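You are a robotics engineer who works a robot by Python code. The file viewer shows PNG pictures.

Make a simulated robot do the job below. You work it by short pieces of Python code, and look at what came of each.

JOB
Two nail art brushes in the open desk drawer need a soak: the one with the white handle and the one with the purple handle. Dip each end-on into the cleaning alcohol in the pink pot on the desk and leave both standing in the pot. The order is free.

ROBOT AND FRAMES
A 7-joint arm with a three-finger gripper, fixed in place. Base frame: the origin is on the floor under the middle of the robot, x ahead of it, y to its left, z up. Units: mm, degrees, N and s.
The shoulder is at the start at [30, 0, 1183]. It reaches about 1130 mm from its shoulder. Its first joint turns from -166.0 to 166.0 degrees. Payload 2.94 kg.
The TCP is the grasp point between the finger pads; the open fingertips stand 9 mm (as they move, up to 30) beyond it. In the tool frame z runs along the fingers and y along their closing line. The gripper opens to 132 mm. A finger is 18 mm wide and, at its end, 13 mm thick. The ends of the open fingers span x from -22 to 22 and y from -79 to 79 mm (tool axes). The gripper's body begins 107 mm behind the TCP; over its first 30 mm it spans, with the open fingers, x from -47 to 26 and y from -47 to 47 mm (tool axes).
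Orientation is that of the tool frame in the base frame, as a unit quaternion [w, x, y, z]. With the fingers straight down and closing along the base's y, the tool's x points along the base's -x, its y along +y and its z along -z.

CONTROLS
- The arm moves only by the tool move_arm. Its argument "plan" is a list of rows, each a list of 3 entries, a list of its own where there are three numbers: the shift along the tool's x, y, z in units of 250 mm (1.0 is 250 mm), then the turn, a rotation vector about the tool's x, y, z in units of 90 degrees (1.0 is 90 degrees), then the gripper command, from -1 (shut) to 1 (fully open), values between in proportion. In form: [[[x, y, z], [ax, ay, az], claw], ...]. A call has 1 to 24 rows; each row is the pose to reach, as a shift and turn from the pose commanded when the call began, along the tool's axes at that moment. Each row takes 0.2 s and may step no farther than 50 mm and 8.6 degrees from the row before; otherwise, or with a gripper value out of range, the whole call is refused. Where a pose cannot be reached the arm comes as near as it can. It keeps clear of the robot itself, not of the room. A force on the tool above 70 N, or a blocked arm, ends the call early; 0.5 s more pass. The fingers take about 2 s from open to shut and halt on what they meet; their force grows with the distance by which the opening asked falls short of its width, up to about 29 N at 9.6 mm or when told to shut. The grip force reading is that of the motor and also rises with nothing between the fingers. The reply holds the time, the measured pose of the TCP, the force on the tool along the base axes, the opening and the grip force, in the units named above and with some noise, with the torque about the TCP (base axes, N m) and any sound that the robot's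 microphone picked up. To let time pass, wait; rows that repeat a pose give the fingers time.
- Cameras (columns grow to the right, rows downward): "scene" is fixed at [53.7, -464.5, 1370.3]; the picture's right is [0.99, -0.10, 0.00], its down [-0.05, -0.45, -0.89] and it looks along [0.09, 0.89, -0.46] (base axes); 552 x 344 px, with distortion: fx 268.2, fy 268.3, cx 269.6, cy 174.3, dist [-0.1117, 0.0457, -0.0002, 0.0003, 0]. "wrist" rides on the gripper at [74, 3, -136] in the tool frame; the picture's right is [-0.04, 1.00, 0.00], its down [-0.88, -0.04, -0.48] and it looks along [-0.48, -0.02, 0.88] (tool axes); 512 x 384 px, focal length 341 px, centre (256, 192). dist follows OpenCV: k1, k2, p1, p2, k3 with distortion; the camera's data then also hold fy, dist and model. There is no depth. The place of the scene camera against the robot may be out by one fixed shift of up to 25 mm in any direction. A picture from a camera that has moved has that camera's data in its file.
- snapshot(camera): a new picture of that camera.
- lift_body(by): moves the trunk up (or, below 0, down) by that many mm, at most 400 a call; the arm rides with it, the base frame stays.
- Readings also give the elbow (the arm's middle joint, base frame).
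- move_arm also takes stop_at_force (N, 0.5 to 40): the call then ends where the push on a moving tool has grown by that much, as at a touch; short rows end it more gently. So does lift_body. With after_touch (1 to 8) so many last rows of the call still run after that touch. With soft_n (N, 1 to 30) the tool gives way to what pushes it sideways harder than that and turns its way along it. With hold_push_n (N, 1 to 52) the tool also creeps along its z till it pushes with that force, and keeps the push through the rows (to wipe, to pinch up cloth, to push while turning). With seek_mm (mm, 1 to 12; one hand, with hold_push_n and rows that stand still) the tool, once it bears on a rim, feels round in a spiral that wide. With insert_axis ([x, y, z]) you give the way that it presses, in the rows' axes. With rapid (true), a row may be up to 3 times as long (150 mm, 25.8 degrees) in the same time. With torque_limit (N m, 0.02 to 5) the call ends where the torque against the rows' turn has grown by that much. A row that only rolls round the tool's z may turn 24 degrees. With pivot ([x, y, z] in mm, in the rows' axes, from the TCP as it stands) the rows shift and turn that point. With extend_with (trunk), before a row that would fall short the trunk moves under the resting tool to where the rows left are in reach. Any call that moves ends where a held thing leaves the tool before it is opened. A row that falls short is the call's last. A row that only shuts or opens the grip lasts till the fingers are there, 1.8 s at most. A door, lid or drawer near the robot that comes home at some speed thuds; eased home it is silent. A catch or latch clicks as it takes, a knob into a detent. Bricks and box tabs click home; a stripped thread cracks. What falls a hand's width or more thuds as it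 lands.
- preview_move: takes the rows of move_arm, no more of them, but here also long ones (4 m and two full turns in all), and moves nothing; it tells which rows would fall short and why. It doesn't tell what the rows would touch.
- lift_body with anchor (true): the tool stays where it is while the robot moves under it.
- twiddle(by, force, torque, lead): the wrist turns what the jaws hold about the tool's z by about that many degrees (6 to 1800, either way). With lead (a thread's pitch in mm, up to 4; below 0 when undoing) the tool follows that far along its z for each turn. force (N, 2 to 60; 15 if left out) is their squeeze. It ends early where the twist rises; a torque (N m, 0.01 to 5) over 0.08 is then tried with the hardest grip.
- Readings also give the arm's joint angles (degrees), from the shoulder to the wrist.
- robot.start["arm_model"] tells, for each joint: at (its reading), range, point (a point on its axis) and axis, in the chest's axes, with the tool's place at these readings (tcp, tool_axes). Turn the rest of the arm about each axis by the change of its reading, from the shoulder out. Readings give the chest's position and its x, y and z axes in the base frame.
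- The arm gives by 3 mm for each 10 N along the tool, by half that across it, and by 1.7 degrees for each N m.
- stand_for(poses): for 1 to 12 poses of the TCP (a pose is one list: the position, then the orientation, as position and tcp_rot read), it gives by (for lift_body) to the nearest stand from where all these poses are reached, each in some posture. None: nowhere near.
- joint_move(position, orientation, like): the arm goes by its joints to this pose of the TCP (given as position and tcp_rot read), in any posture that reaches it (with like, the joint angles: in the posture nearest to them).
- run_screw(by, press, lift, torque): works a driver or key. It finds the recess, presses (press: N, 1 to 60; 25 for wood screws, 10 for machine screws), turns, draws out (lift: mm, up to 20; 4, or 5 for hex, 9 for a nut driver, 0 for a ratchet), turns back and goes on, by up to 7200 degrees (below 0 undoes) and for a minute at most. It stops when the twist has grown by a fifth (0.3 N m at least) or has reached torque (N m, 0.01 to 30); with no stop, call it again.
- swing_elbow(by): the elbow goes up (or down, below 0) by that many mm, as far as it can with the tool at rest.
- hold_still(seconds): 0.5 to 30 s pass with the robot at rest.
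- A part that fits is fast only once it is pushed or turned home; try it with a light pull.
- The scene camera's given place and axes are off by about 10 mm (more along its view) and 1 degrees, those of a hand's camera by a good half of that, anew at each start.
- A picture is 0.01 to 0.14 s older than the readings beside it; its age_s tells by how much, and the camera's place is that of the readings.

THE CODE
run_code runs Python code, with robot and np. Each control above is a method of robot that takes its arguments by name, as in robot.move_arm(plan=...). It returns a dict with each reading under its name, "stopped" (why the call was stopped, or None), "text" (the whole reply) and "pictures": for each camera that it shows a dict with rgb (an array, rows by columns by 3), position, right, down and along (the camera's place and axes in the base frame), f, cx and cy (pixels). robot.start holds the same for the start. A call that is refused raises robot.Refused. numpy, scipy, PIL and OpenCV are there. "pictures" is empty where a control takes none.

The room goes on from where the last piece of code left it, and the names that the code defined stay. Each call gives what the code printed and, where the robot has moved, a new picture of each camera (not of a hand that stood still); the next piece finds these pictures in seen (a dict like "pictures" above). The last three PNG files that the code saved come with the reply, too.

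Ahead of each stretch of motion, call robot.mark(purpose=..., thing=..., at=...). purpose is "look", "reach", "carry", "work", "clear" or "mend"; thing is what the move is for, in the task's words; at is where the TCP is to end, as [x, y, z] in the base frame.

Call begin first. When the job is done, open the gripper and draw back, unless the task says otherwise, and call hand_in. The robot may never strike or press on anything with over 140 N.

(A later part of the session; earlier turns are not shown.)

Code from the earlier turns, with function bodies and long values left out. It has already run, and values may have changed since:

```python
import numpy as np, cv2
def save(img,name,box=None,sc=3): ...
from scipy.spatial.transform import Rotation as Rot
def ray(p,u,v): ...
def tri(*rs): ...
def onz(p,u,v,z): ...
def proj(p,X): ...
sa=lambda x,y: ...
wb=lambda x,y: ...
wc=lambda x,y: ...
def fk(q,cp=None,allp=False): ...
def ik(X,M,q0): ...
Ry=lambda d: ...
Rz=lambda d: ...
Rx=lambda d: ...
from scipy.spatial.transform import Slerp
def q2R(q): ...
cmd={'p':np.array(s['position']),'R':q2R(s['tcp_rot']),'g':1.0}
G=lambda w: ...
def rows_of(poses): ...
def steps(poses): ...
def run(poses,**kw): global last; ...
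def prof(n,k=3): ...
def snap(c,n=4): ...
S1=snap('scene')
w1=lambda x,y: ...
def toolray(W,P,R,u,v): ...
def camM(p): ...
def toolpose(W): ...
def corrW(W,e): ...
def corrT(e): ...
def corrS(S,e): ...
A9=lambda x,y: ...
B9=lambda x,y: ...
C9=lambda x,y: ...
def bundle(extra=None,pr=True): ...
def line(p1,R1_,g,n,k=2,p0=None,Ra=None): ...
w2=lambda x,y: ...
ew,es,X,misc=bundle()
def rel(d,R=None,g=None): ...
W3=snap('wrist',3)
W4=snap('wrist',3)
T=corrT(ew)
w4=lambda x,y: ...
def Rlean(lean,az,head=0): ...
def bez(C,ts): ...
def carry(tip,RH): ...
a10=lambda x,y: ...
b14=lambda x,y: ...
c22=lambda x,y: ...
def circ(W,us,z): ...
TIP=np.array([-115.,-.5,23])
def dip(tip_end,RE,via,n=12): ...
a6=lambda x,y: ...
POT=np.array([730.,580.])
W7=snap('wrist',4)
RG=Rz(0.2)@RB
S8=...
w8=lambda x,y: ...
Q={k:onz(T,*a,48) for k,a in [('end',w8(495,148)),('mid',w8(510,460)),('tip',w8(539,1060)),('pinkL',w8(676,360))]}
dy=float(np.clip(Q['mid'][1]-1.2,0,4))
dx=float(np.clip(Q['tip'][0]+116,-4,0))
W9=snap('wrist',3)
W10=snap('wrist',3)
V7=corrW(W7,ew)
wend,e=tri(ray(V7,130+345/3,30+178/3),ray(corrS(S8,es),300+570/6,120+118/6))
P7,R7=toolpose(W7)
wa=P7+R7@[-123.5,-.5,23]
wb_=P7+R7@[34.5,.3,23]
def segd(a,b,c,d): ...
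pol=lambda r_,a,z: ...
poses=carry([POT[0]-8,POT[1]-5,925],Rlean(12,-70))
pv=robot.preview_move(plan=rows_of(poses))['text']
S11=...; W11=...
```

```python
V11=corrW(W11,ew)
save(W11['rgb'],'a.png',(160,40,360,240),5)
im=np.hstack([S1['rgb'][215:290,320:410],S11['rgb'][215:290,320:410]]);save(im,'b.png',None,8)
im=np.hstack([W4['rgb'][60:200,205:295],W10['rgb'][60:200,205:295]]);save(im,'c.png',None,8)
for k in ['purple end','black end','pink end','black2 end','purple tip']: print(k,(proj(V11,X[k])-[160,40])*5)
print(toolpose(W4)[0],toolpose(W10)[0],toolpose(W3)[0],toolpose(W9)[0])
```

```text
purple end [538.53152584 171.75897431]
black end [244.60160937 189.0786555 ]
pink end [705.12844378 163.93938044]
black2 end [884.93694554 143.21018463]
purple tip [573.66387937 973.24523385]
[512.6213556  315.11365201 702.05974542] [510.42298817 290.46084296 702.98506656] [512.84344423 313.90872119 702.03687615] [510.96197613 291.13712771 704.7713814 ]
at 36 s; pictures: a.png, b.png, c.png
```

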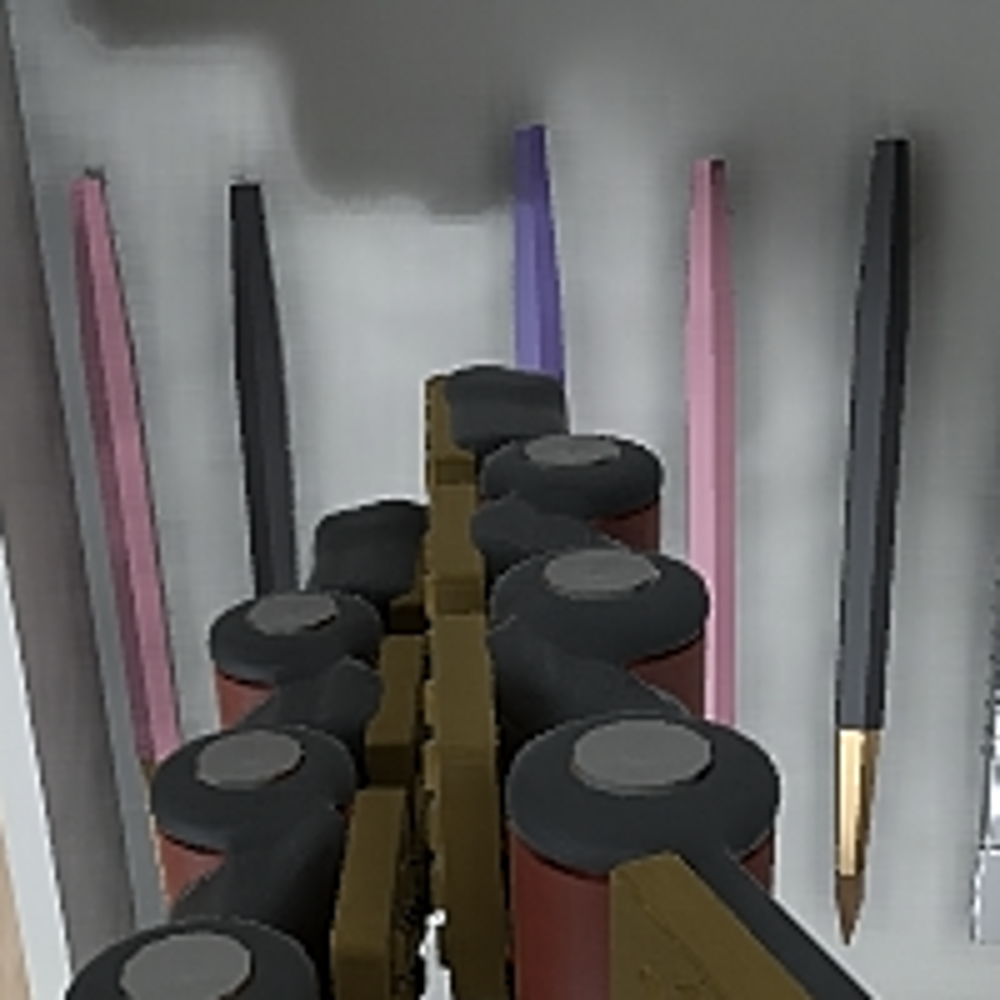

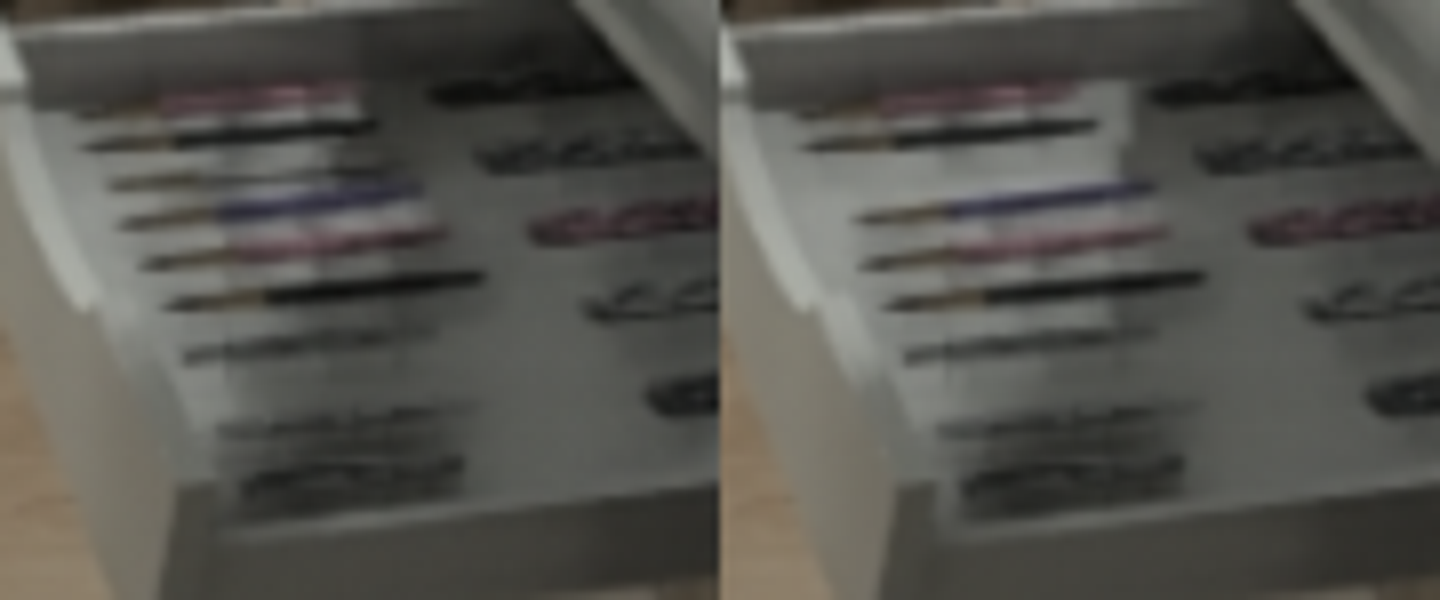

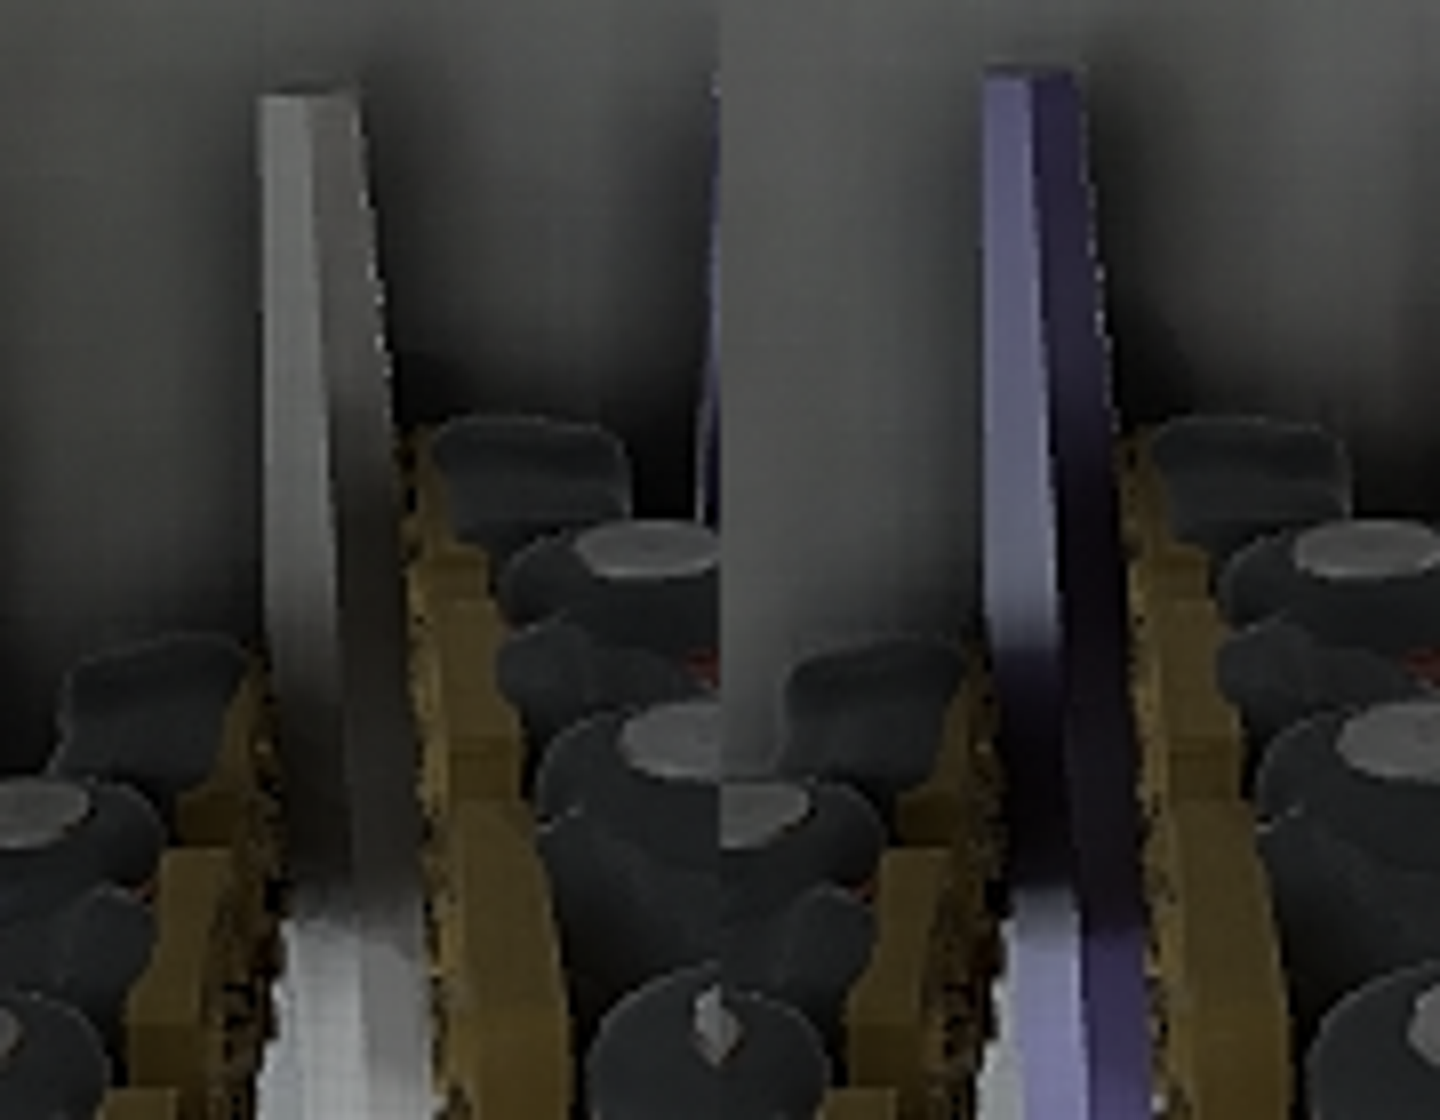

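```python
e1=onz(V11,160+530/5,40+126/5,681);e2=onz(V11,160+540/5,40+360/5,681);print(e1,e2)
pE=np.array([508.5,291.5,722])+[1.5,0,-.5]
p0=cmd['p'].copy();ts=prof(9,3)
P=bez([p0,pE+[0,0,70],pE],ts);sl=Slerp([0,1],Rot.from_matrix([cmd['R'],RG]))
poses=[(p,sl(min(1,t*1.3)).as_matrix(),G(17)) for p,t in zip(P,ts)]
robot.mark(purpose='mend',thing='nail art brush with the purple handle',at=[508,291,702])
r=run(poses)
W12=snap('wrist',3)
save(W12['rgb'],'a.png',(130,30,370,310),4)
print(toolpose(W12)[0],cmd['p'])
```

```text
[561.7 291.4 681. ] [521.8 291.4 681. ]
t: 37.9
position: [509.1, 291.7, 720.6]
tcp_rot: [-0.001, 1.0, 0.003, -0.001]
wrist_force: [-0.5, 0.1, 0.5]
wrist_torque: [0.04, 0.0, 0.02]
gripper_width: 16.4
grasp_force: 0.1
joint angles: [-31.3, 36.5, 43.3, 78.2, 0.6, 21.8, -149.6]
elbow: [339.3, 189.5, 1364.7]
joints allow a turn about the tool's z of: [320.0, -20.0]
trunk travel left (down, up): [-246.0, 294.0]
chest position: [6.2, 4.7, 1181.9]
chest axes: [[1.0, 0.0, -0.0049], [0.0, 1.0, -0.0037], [0.0049, 0.0037, 1.0]]
[507.31865129 291.98146968 720.88137881] [510.  291.5 721.5]
at 38 s; pictures: scene, wrist, a.png
```

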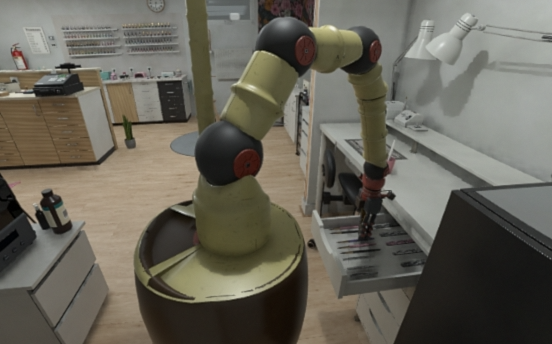

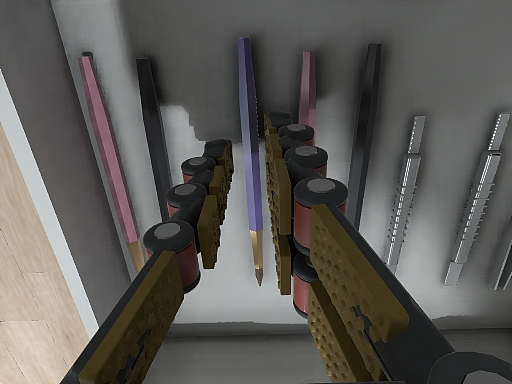

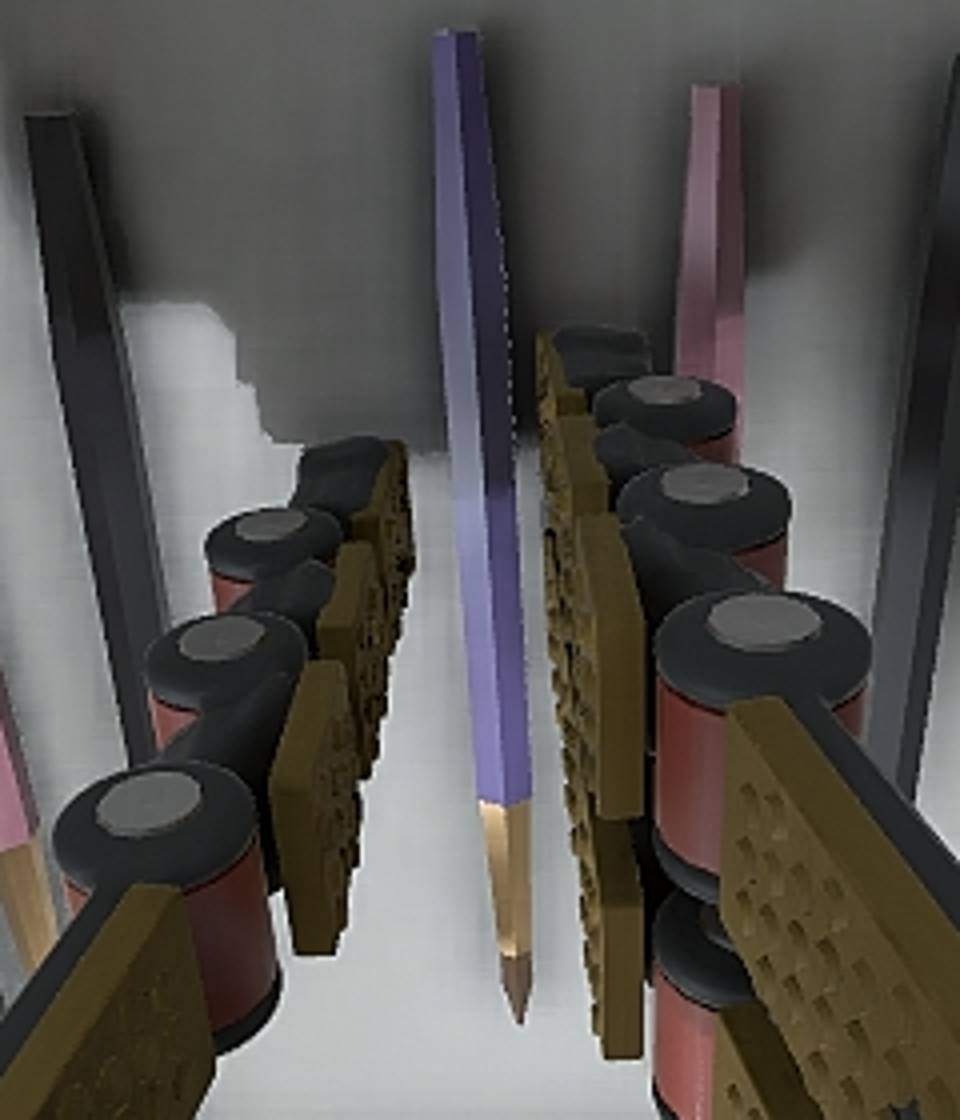

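```python
Q={k:onz(T,*a,41.5) for k,a in [('end',w8(456,32)),('mid',w8(481,460)),('tip',w8(521,1026))]};print(Q)
r=run([rel([0,.5*f,z]) for f,z in [(.5,4),(1,9),(1,13.5),(1,16.5),(1,18.5),(1,20)]])
```

```text
{'end': array([54.8,  0.6, 41.5]), 'mid': array([ 1.1,  0.4, 41.5]), 'tip': array([-103.4,    1.2,   41.5])}
t: 39.4
position: [508.2, 291.8, 702.8]
tcp_rot: [0.0, 1.0, 0.002, -0.001]
wrist_force: [0.2, -1.1, 2.8]
wrist_torque: [-0.1, -0.04, -0.02]
gripper_width: 17.2
grasp_force: 0.1
joint angles: [-31.2, 38.9, 43.4, 76.6, 0.4, 20.8, -149.4]
elbow: [348.5, 189.9, 1346.5]
joints allow a turn about the tool's z of: [320.0, -20.0]
trunk travel left (down, up): [-246.0, 294.0]
chest position: [5.8, 4.2, 1182.0]
chest axes: [[1.0, -0.0001, -0.0046], [0.0001, 1.0, -0.0032], [0.0046, 0.0032, 1.0]]
at 39 s; pictures: scene, wrist
```

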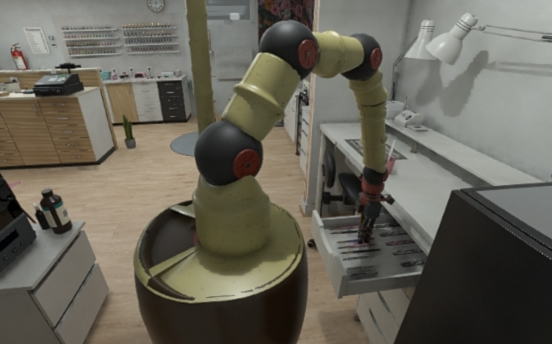

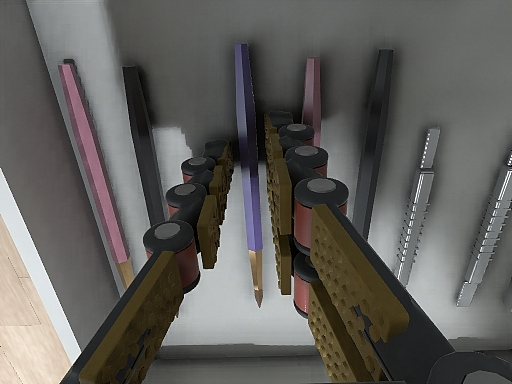

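```python
GH=G(2)
r=run([rel([0,0,z],g=GH) for z in (.2,.5,.8,.8,.8,.8)])
W13=snap('wrist',3)
save(W13['rgb'],'a.png',(130,20,370,320),4)
```

```text
t: 41.3
position: [509.4, 290.8, 701.2]
tcp_rot: [0.0, 1.0, 0.002, -0.001]
wrist_force: [0.6, -0.4, 2.7]
mean force: [-0.3, -0.47, 2.87]
wrist_torque: [-0.03, -0.01, -0.02]
gripper_width: 9.1
grasp_force: 28.5
joint angles: [-31.2, 39.1, 43.4, 76.4, 0.2, 20.9, -149.2]
elbow: [342.9, 190.7, 1342.2]
joints allow a turn about the tool's z of: [320.0, -20.0]
trunk travel left (down, up): [-246.0, 294.0]
chest position: [5.8, 4.3, 1181.9]
chest axes: [[1.0, 0.0, -0.0045], [0.0, 1.0, -0.0033], [0.0045, 0.0033, 1.0]]
at 41 s; pictures: scene, wrist, a.png
```

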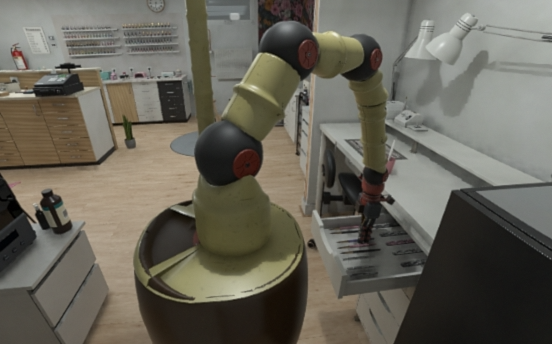

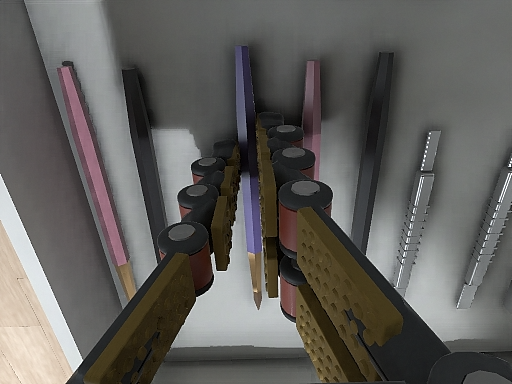

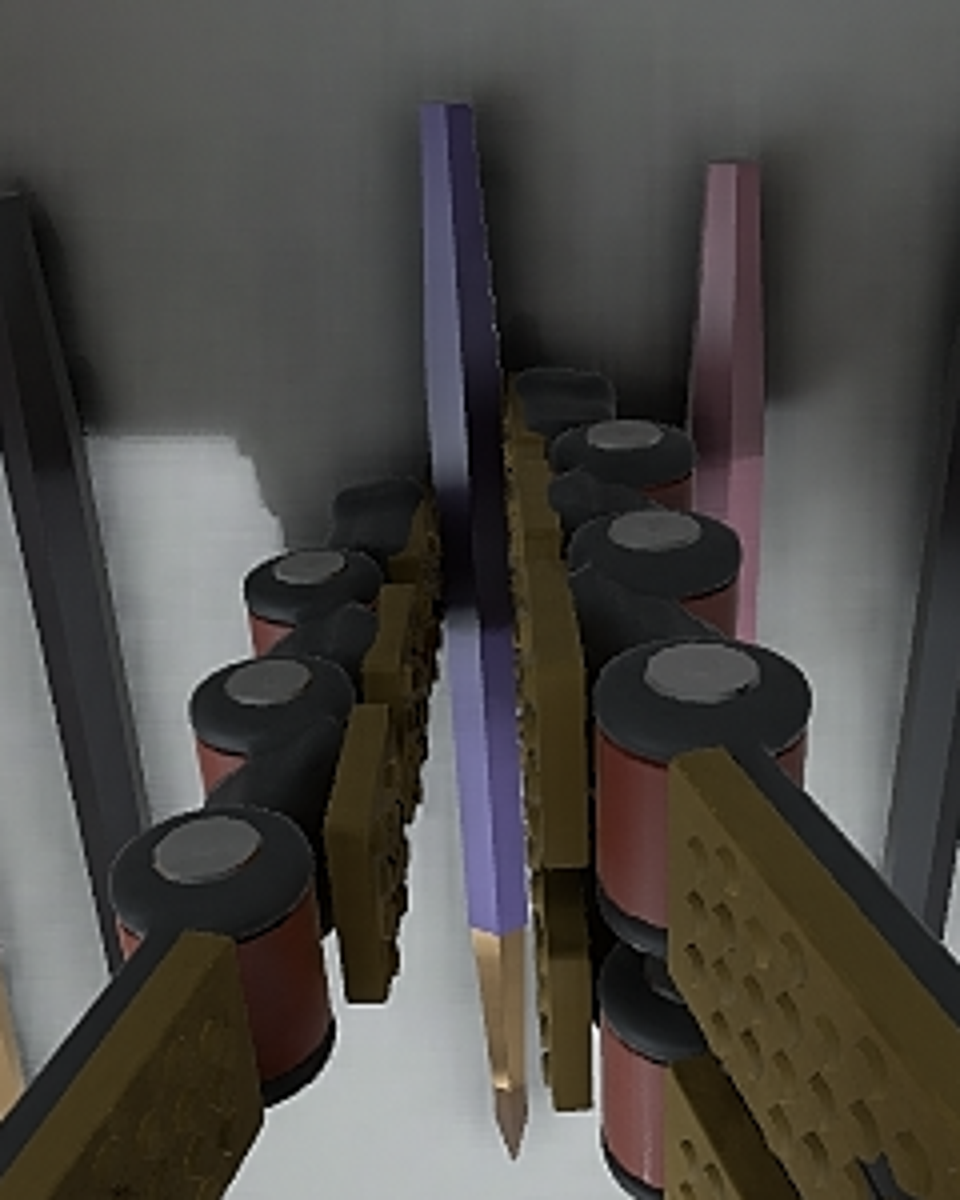

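```python
robot.mark(purpose='carry',thing='nail art brush with the purple handle',at=[710,543,929])
r=run([rel([0,0,-z],g=GH) for z in (3,8,14,20)])
W14=snap('wrist',3)
save(np.hstack([W13['rgb'][30:330,200:300],W14['rgb'][30:330,200:300]]),'a.png',None,4)
```

```text
t: 42.6
position: [508.9, 291.2, 721.1]
tcp_rot: [0.0, 1.0, 0.002, -0.002]
wrist_force: [-0.6, 0.5, -0.3]
wrist_torque: [-0.03, -0.02, -0.03]
gripper_width: 9.1
grasp_force: 29.2
joint angles: [-31.3, 36.7, 43.2, 78.0, 0.3, 21.9, -149.2]
elbow: [339.8, 186.3, 1361.1]
joints allow a turn about the tool's z of: [320.0, -20.0]
trunk travel left (down, up): [-246.0, 294.0]
chest position: [6.0, 4.6, 1181.9]
chest axes: [[1.0, 0.0, -0.0047], [0.0, 1.0, -0.0036], [0.0047, 0.0036, 1.0]]
at 43 s; pictures: scene, wrist, a.png
```

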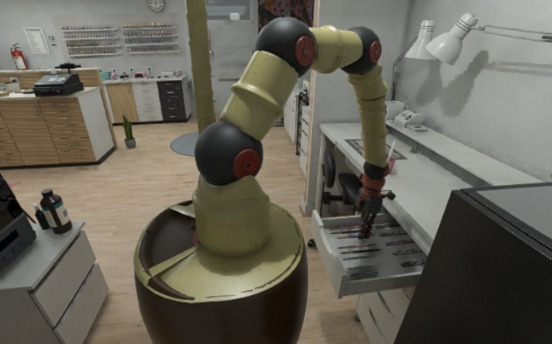

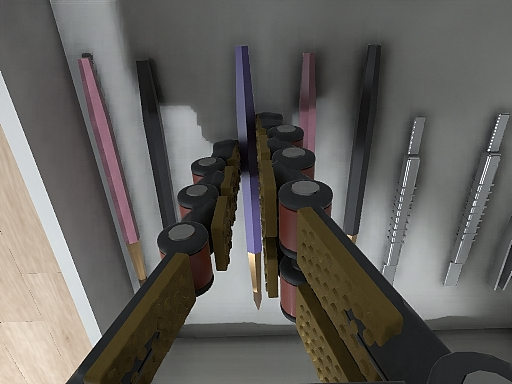

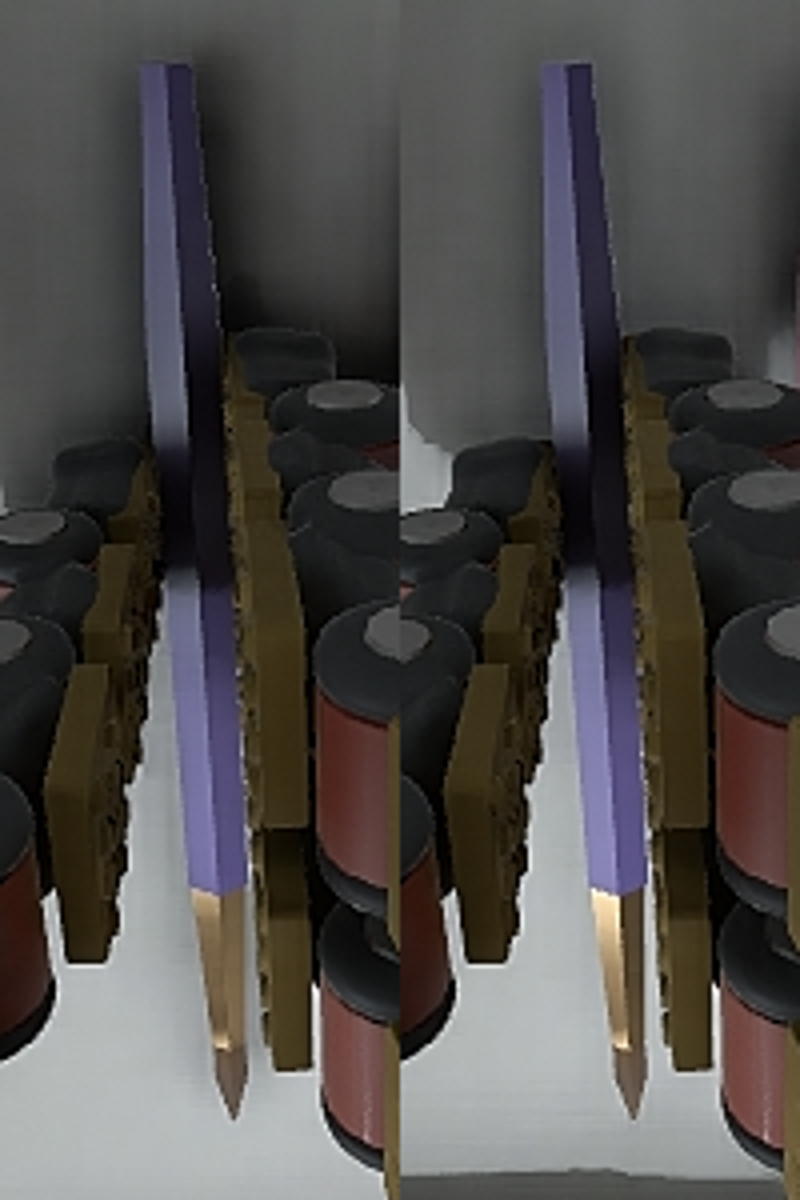

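```python
for z in (21,22,23): print(z,onz(T,258.5,310.3,z),onz(T,241.7,46,z))
TIP=onz(T,258.5,310.3,22.5)
poses=[(p,R,GH) for p,R,g in carry([POT[0]-8,POT[1]-5,925],Rlean(12,-70))]
print([ (p+R@TIP).round().tolist() for p,R,g in poses[::2]])
print(steps(poses));pv=robot.preview_move(plan=rows_of(poses))['text'];print(pv)
if 'every row' in pv:
    r=run(poses)
    W15=snap('wrist',4);S15=snap('scene',6)
    save(W15['rgb'],'a.png',(130,180,350,384),5)
    save(S15['rgb'],'b.png',(330,90,440,190),9)
```

```text
21 [-104.    -0.3   21. ] [53.3  0.1 21. ]
22 [-105.1   -0.3   22. ] [53.2  0.  22. ]
23 [-106.2   -0.4   23. ] [53.1 -0.  23. ]
[[404.0, 291.0, 704.0], [404.0, 291.0, 731.0], [406.0, 293.0, 780.0], [412.0, 301.0, 827.0], [429.0, 319.0, 862.0], [457.0, 347.0, 890.0], [493.0, 382.0, 912.0], [536.0, 423.0, 929.0], [584.0, 467.0, 940.0], [636.0, 512.0, 944.0], [687.0, 552.0, 938.0], [716.0, 572.0, 928.0]]
(np.float64(27.3), np.float64(5.41))
every row is in reach
t: 48.5
position: [705.6, 554.6, 1028.2]
tcp_rot: [-0.073, 0.727, -0.067, 0.679]
wrist_force: [-0.4, -0.5, -0.1]
wrist_torque: [-0.04, 0.01, 0.0]
gripper_width: 8.6
grasp_force: 28.4
joint angles: [-53.4, 33.1, 69.2, 27.0, -112.9, 59.3, -33.8]
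elbow: [228.9, 265.8, 1282.3]
joints allow a turn about the tool's z of: [210.0, -150.0]
trunk travel left (down, up): [-246.0, 294.0]
chest position: [5.2, 7.0, 1182.1]
chest axes: [[1.0, 0.0, -0.0042], [0.0, 1.0, -0.0053], [0.0042, 0.0053, 1.0]]
at 49 s; pictures: scene, wrist, a.png, b.png
```

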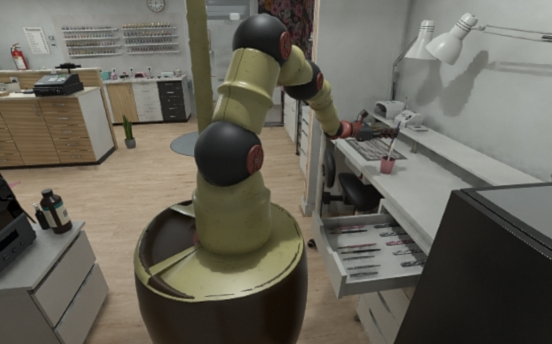

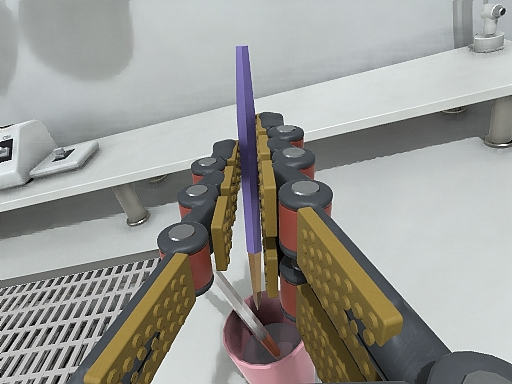

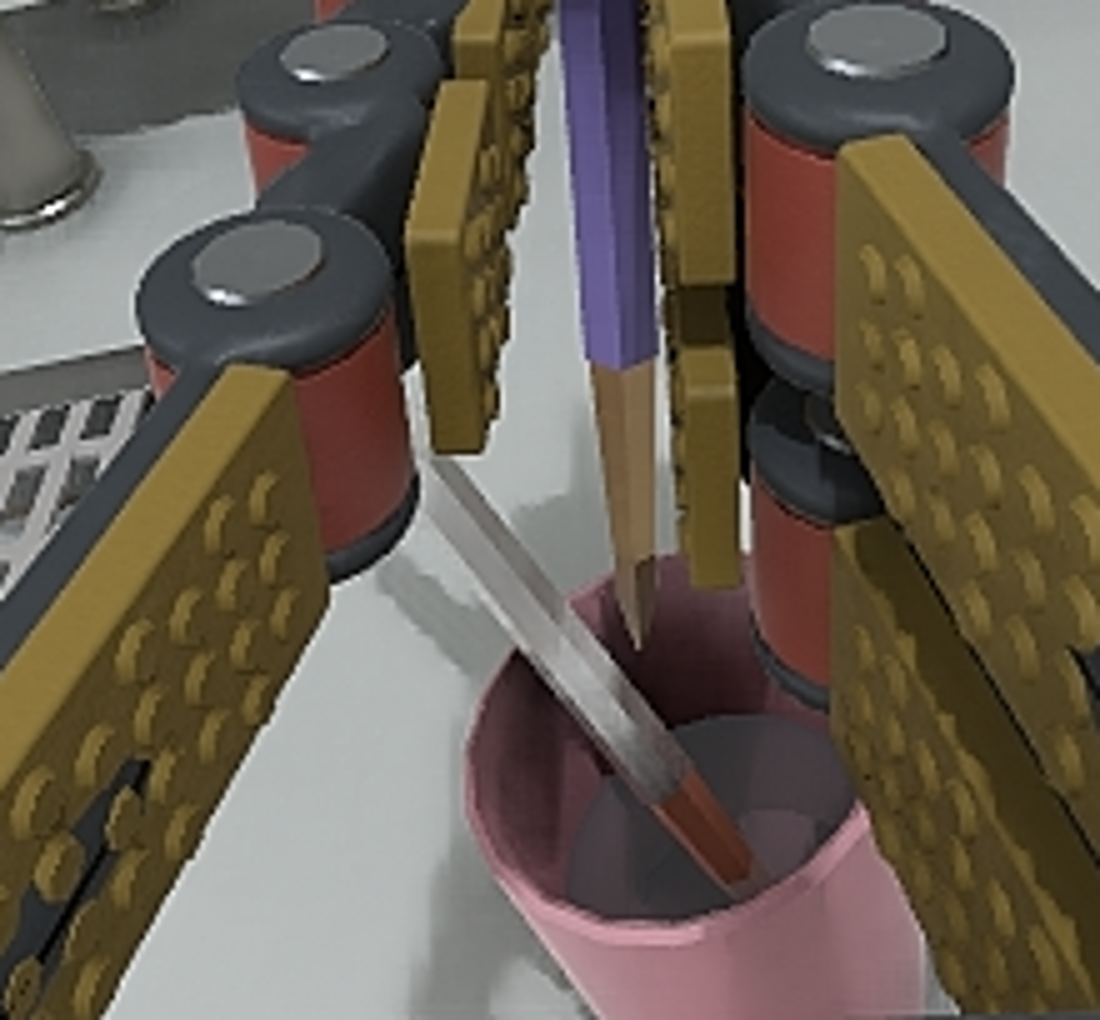

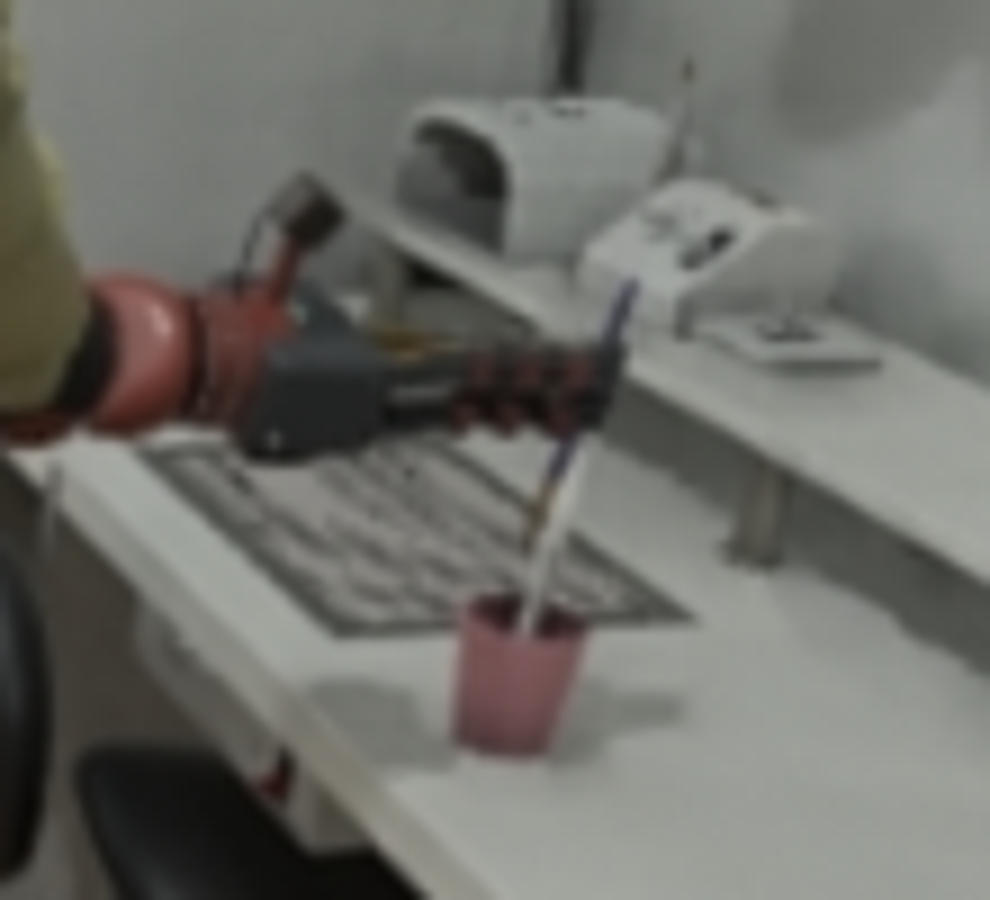

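```python
V15=corrW(W15,ew);a5=lambda x,y:(130+x/5,180+y/5)
rim15=[a5(*u) for u in [(670,555),(570,598),(500,665),(465,770),(485,865),(555,925),(690,943),(790,900),(868,822)]]
for z in (890,893,896): print(z,circ(V15,rim15,z))
uw=(wb_-wa)/158
for d in (15,46,80,110): print(d,((proj(V15,wa+uw*d)-[130,180])*5).round())
print('white ferrule',tri(ray(V15,*a5(675,787)),ray(V7,130+379/3,30+728/3)),wa+46*uw)
Pm,Rm=toolpose(W15);print(Pm,last['position'],cmd['p'],Pm+Rm@TIP)
a=pol(16.5,152,836);b=pol(20.5,-98,893);u=(b-a)/np.linalg.norm(b-a)
le,az=np.degrees(np.arccos(u[2])),np.degrees(np.arctan2(u[1],u[0]));print(le,az)
poses=[(p,R,GH) for p,R,g in dip(a,Rlean(le,az),[POT[0]-10,POT[1]-2,880])]
print([segd(p+R@TIP,p+R@(TIP+[158,0,0]),wa,wb_)[0] for p,R,g in poses])
p,R,g=poses[-1]
print('rim max tool x',max((R.T@(pol(32,k,894)-p))[0] for k in range(0,360,5)),p)
print(steps(poses));pv=robot.preview_move(plan=rows_of(poses))['text'];print(pv)
```

```text
890 (array([731.5, 580.6]), 32.4)
893 (array([729.3, 579.9]), 31.9)
896 (array([727.1, 579.3]), 31.5)
15 [800. 957.]
46 [683. 800.]
80 [553. 627.]
110 [437. 473.]
white ferrule (array([736.5, 585.5, 869.8]), [0.3, 0.3]) [734.73558782 584.64065168 868.20249872]
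[ 704.18940435  555.43227344 1028.29582859] [705.6, 554.6, 1028.2] [ 707.06617374  553.76102823 1029.80260928] [719.02978291 577.1833796  923.58502425]
28.068839098687434 -67.32892640132103
[721.9 575.2 922.5] lean 12 r tip 9.4 r rim 10.1
[721.6 575.5 917.5] lean 12 r tip 9.5 r rim 10.0
[721.3 576.2 910. ] lean 12 r tip 9.5 r rim 9.9
[720.7 577.2 900.1] lean 12 r tip 9.7 r rim 9.8
[720.1 578.4 890.1] lean 13 r tip 10.1 r rim 9.9
[719.4 579.7 880.2] lean 15 r tip 10.6 r rim 10.1
[718.6 581.2 870.3] lean 17 r tip 11.5 r rim 10.5
[717.8 582.9 860.5] lean 20 r tip 12.6 r rim 11.6
[716.9 584.7 850.7] lean 23 r tip 13.9 r rim 14.1
[716.2 586.2 843.3] lean 25 r tip 15.1 r rim 17.2
[715.7 587.2 838.4] lean 27 r tip 16.0 r rim 19.9
[715.4 587.7 836. ] lean 28 r tip 16.5 r rim 21.4
[np.float64(43.9), np.float64(41.0), np.float64(36.7), np.float64(31.0), np.float64(25.4), np.float64(20.1), np.float64(15.5), np.float64(12.5), np.float64(11.2), np.float64(9.9), np.float64(8.8), np.float64(8.2)]
rim max tool x -33.37176198911688 [712.45632162 539.82659128 932.70859567]
(np.float64(12.0), np.float64(3.09))
every row is in reach
at 49 s; pictures: scene, wrist
```

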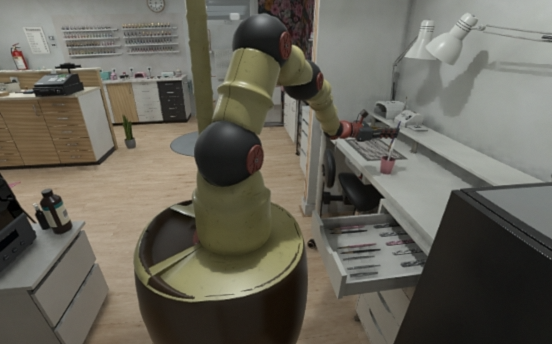

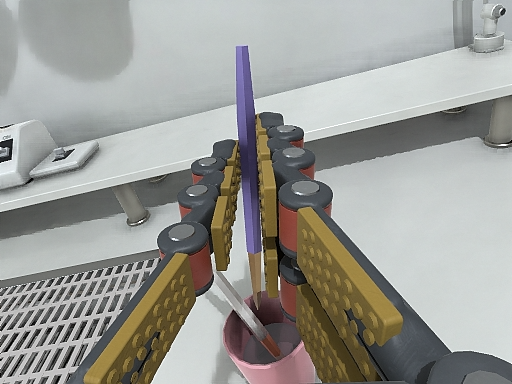

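```python
poses=[(p+np.array([1,-.7,0])*t,R,g) for (p,R,g),t in zip(poses,prof(12,3))]
robot.mark(purpose='carry',thing='nail art brush with the purple handle',at=[float(v) for v in poses[-1][0].round()])
r=run(poses)
W16=snap('wrist',4);S16=snap('scene',6)
Pm,Rm=toolpose(W16);tp=Pm+Rm@TIP;u=Rm[:,0];print(tp,tp[:2]-POT,(tp+u*(893-tp[2])/u[2])[:2]-POT)
save(W16['rgb'],'a.png',(160,170,360,370),5)
save(S16['rgb'],'b.png',(330,90,440,190),9)
```

```text
t: 51.3
position: [711.7, 539.0, 933.1]
tcp_rot: [-0.173, 0.749, -0.146, 0.623]
wrist_force: [0.8, 0.6, 0.4]
wrist_torque: [-0.02, 0.01, 0.01]
gripper_width: 8.6
grasp_force: 29.1
joint angles: [-51.1, 38.2, 72.7, 23.2, -116.6, 53.2, -13.7]
elbow: [240.0, 257.7, 1241.1]
joints allow a turn about the tool's z of: [190.0, -170.0]
trunk travel left (down, up): [-246.0, 294.0]
chest position: [5.4, 6.8, 1182.1]
chest axes: [[1.0, 0.0, -0.0044], [0.0, 1.0, -0.0052], [0.0044, 0.0052, 1.0]]
[712.21918651 586.50180519 836.45812778] [-17.78081349   6.50180519] [ -5.98055289 -21.3772522 ]
at 51 s; pictures: scene, wrist, a.png, b.png
```

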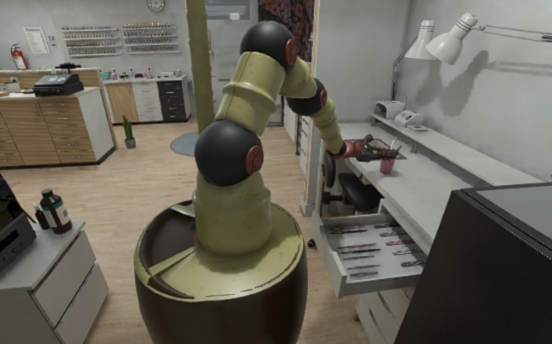

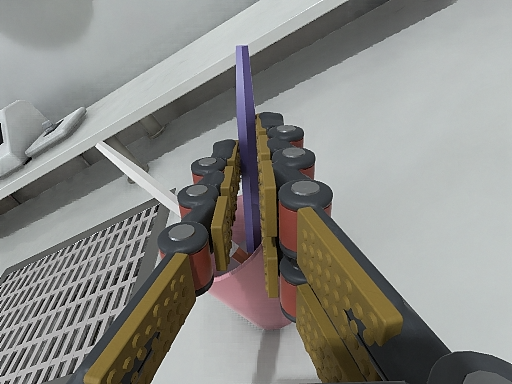

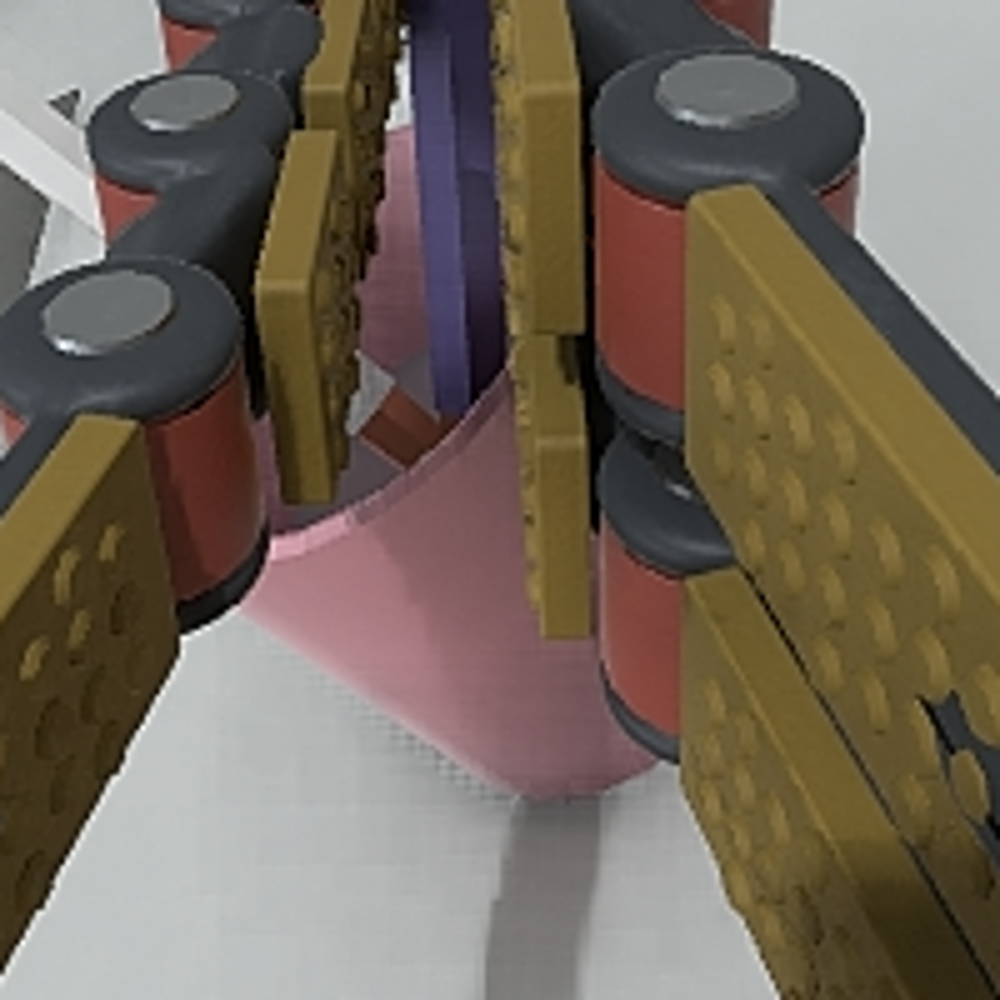

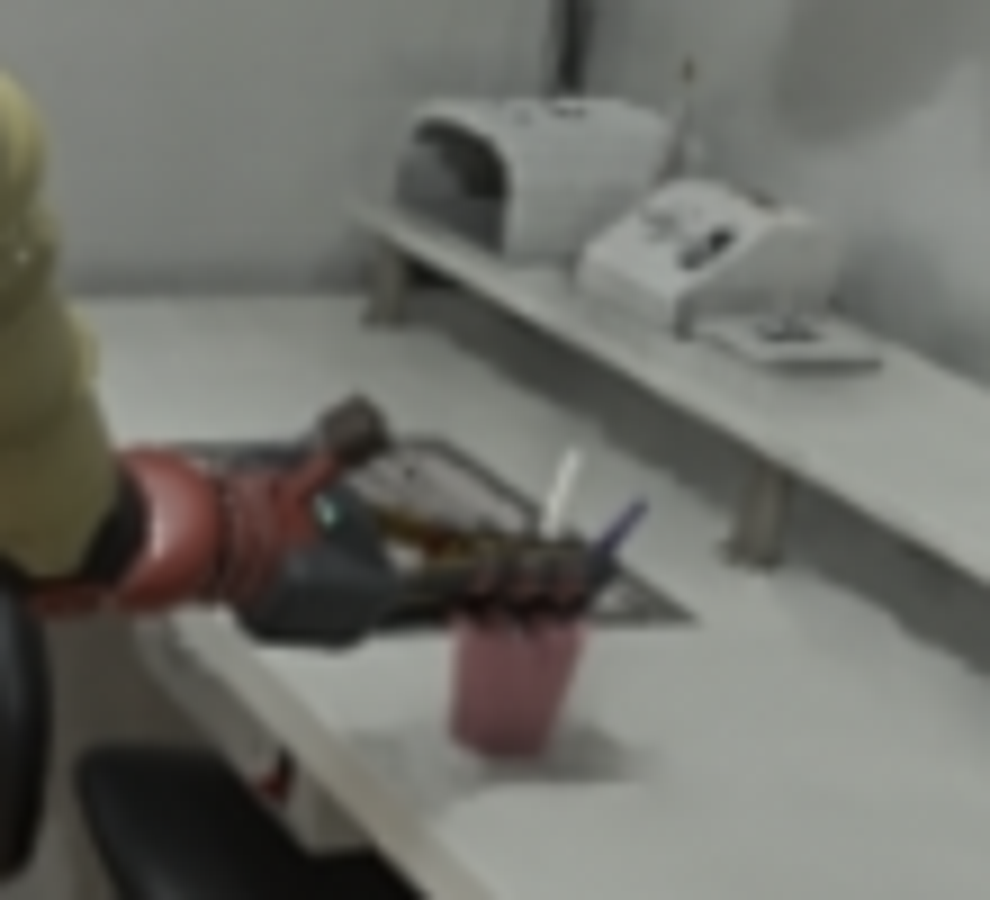

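```python
d=np.array([1.0,.5,-3.5])
robot.mark(purpose='clear',thing='nail art brush with the purple handle',at=[float(v) for v in (cmd['p']+d).round()])
r=run([(cmd['p']+d*t,cmd['R'],g) for t,g in [(.5,GH),(1,GH),(1,G(30)),(1,G(30))]])
W17=snap('wrist',4);S17=snap('scene',6)
save(W17['rgb'],'a.png',(90,20,390,360),3.3)
save(S17['rgb'],'b.png',(330,90,440,190),9)
```

```text
t: 52.8
position: [712.7, 540.1, 929.6]
tcp_rot: [-0.173, 0.749, -0.146, 0.622]
wrist_force: [0.4, -0.9, 0.4]
mean force: [-0.25, 0.27, -0.02]
wrist_torque: [-0.02, 0.02, 0.02]
gripper_width: 30.2
grasp_force: 0.0
joint angles: [-51.1, 39.0, 72.2, 22.9, -116.4, 53.1, -13.9]
elbow: [239.6, 260.8, 1238.3]
joints allow a turn about the tool's z of: [190.0, -170.0]
trunk travel left (down, up): [-246.0, 294.0]
chest position: [5.3, 6.9, 1182.1]
chest axes: [[1.0, 0.0, -0.0043], [0.0, 1.0, -0.0052], [0.0043, 0.0052, 1.0]]
at 53 s; pictures: scene, wrist, a.png, b.png
```

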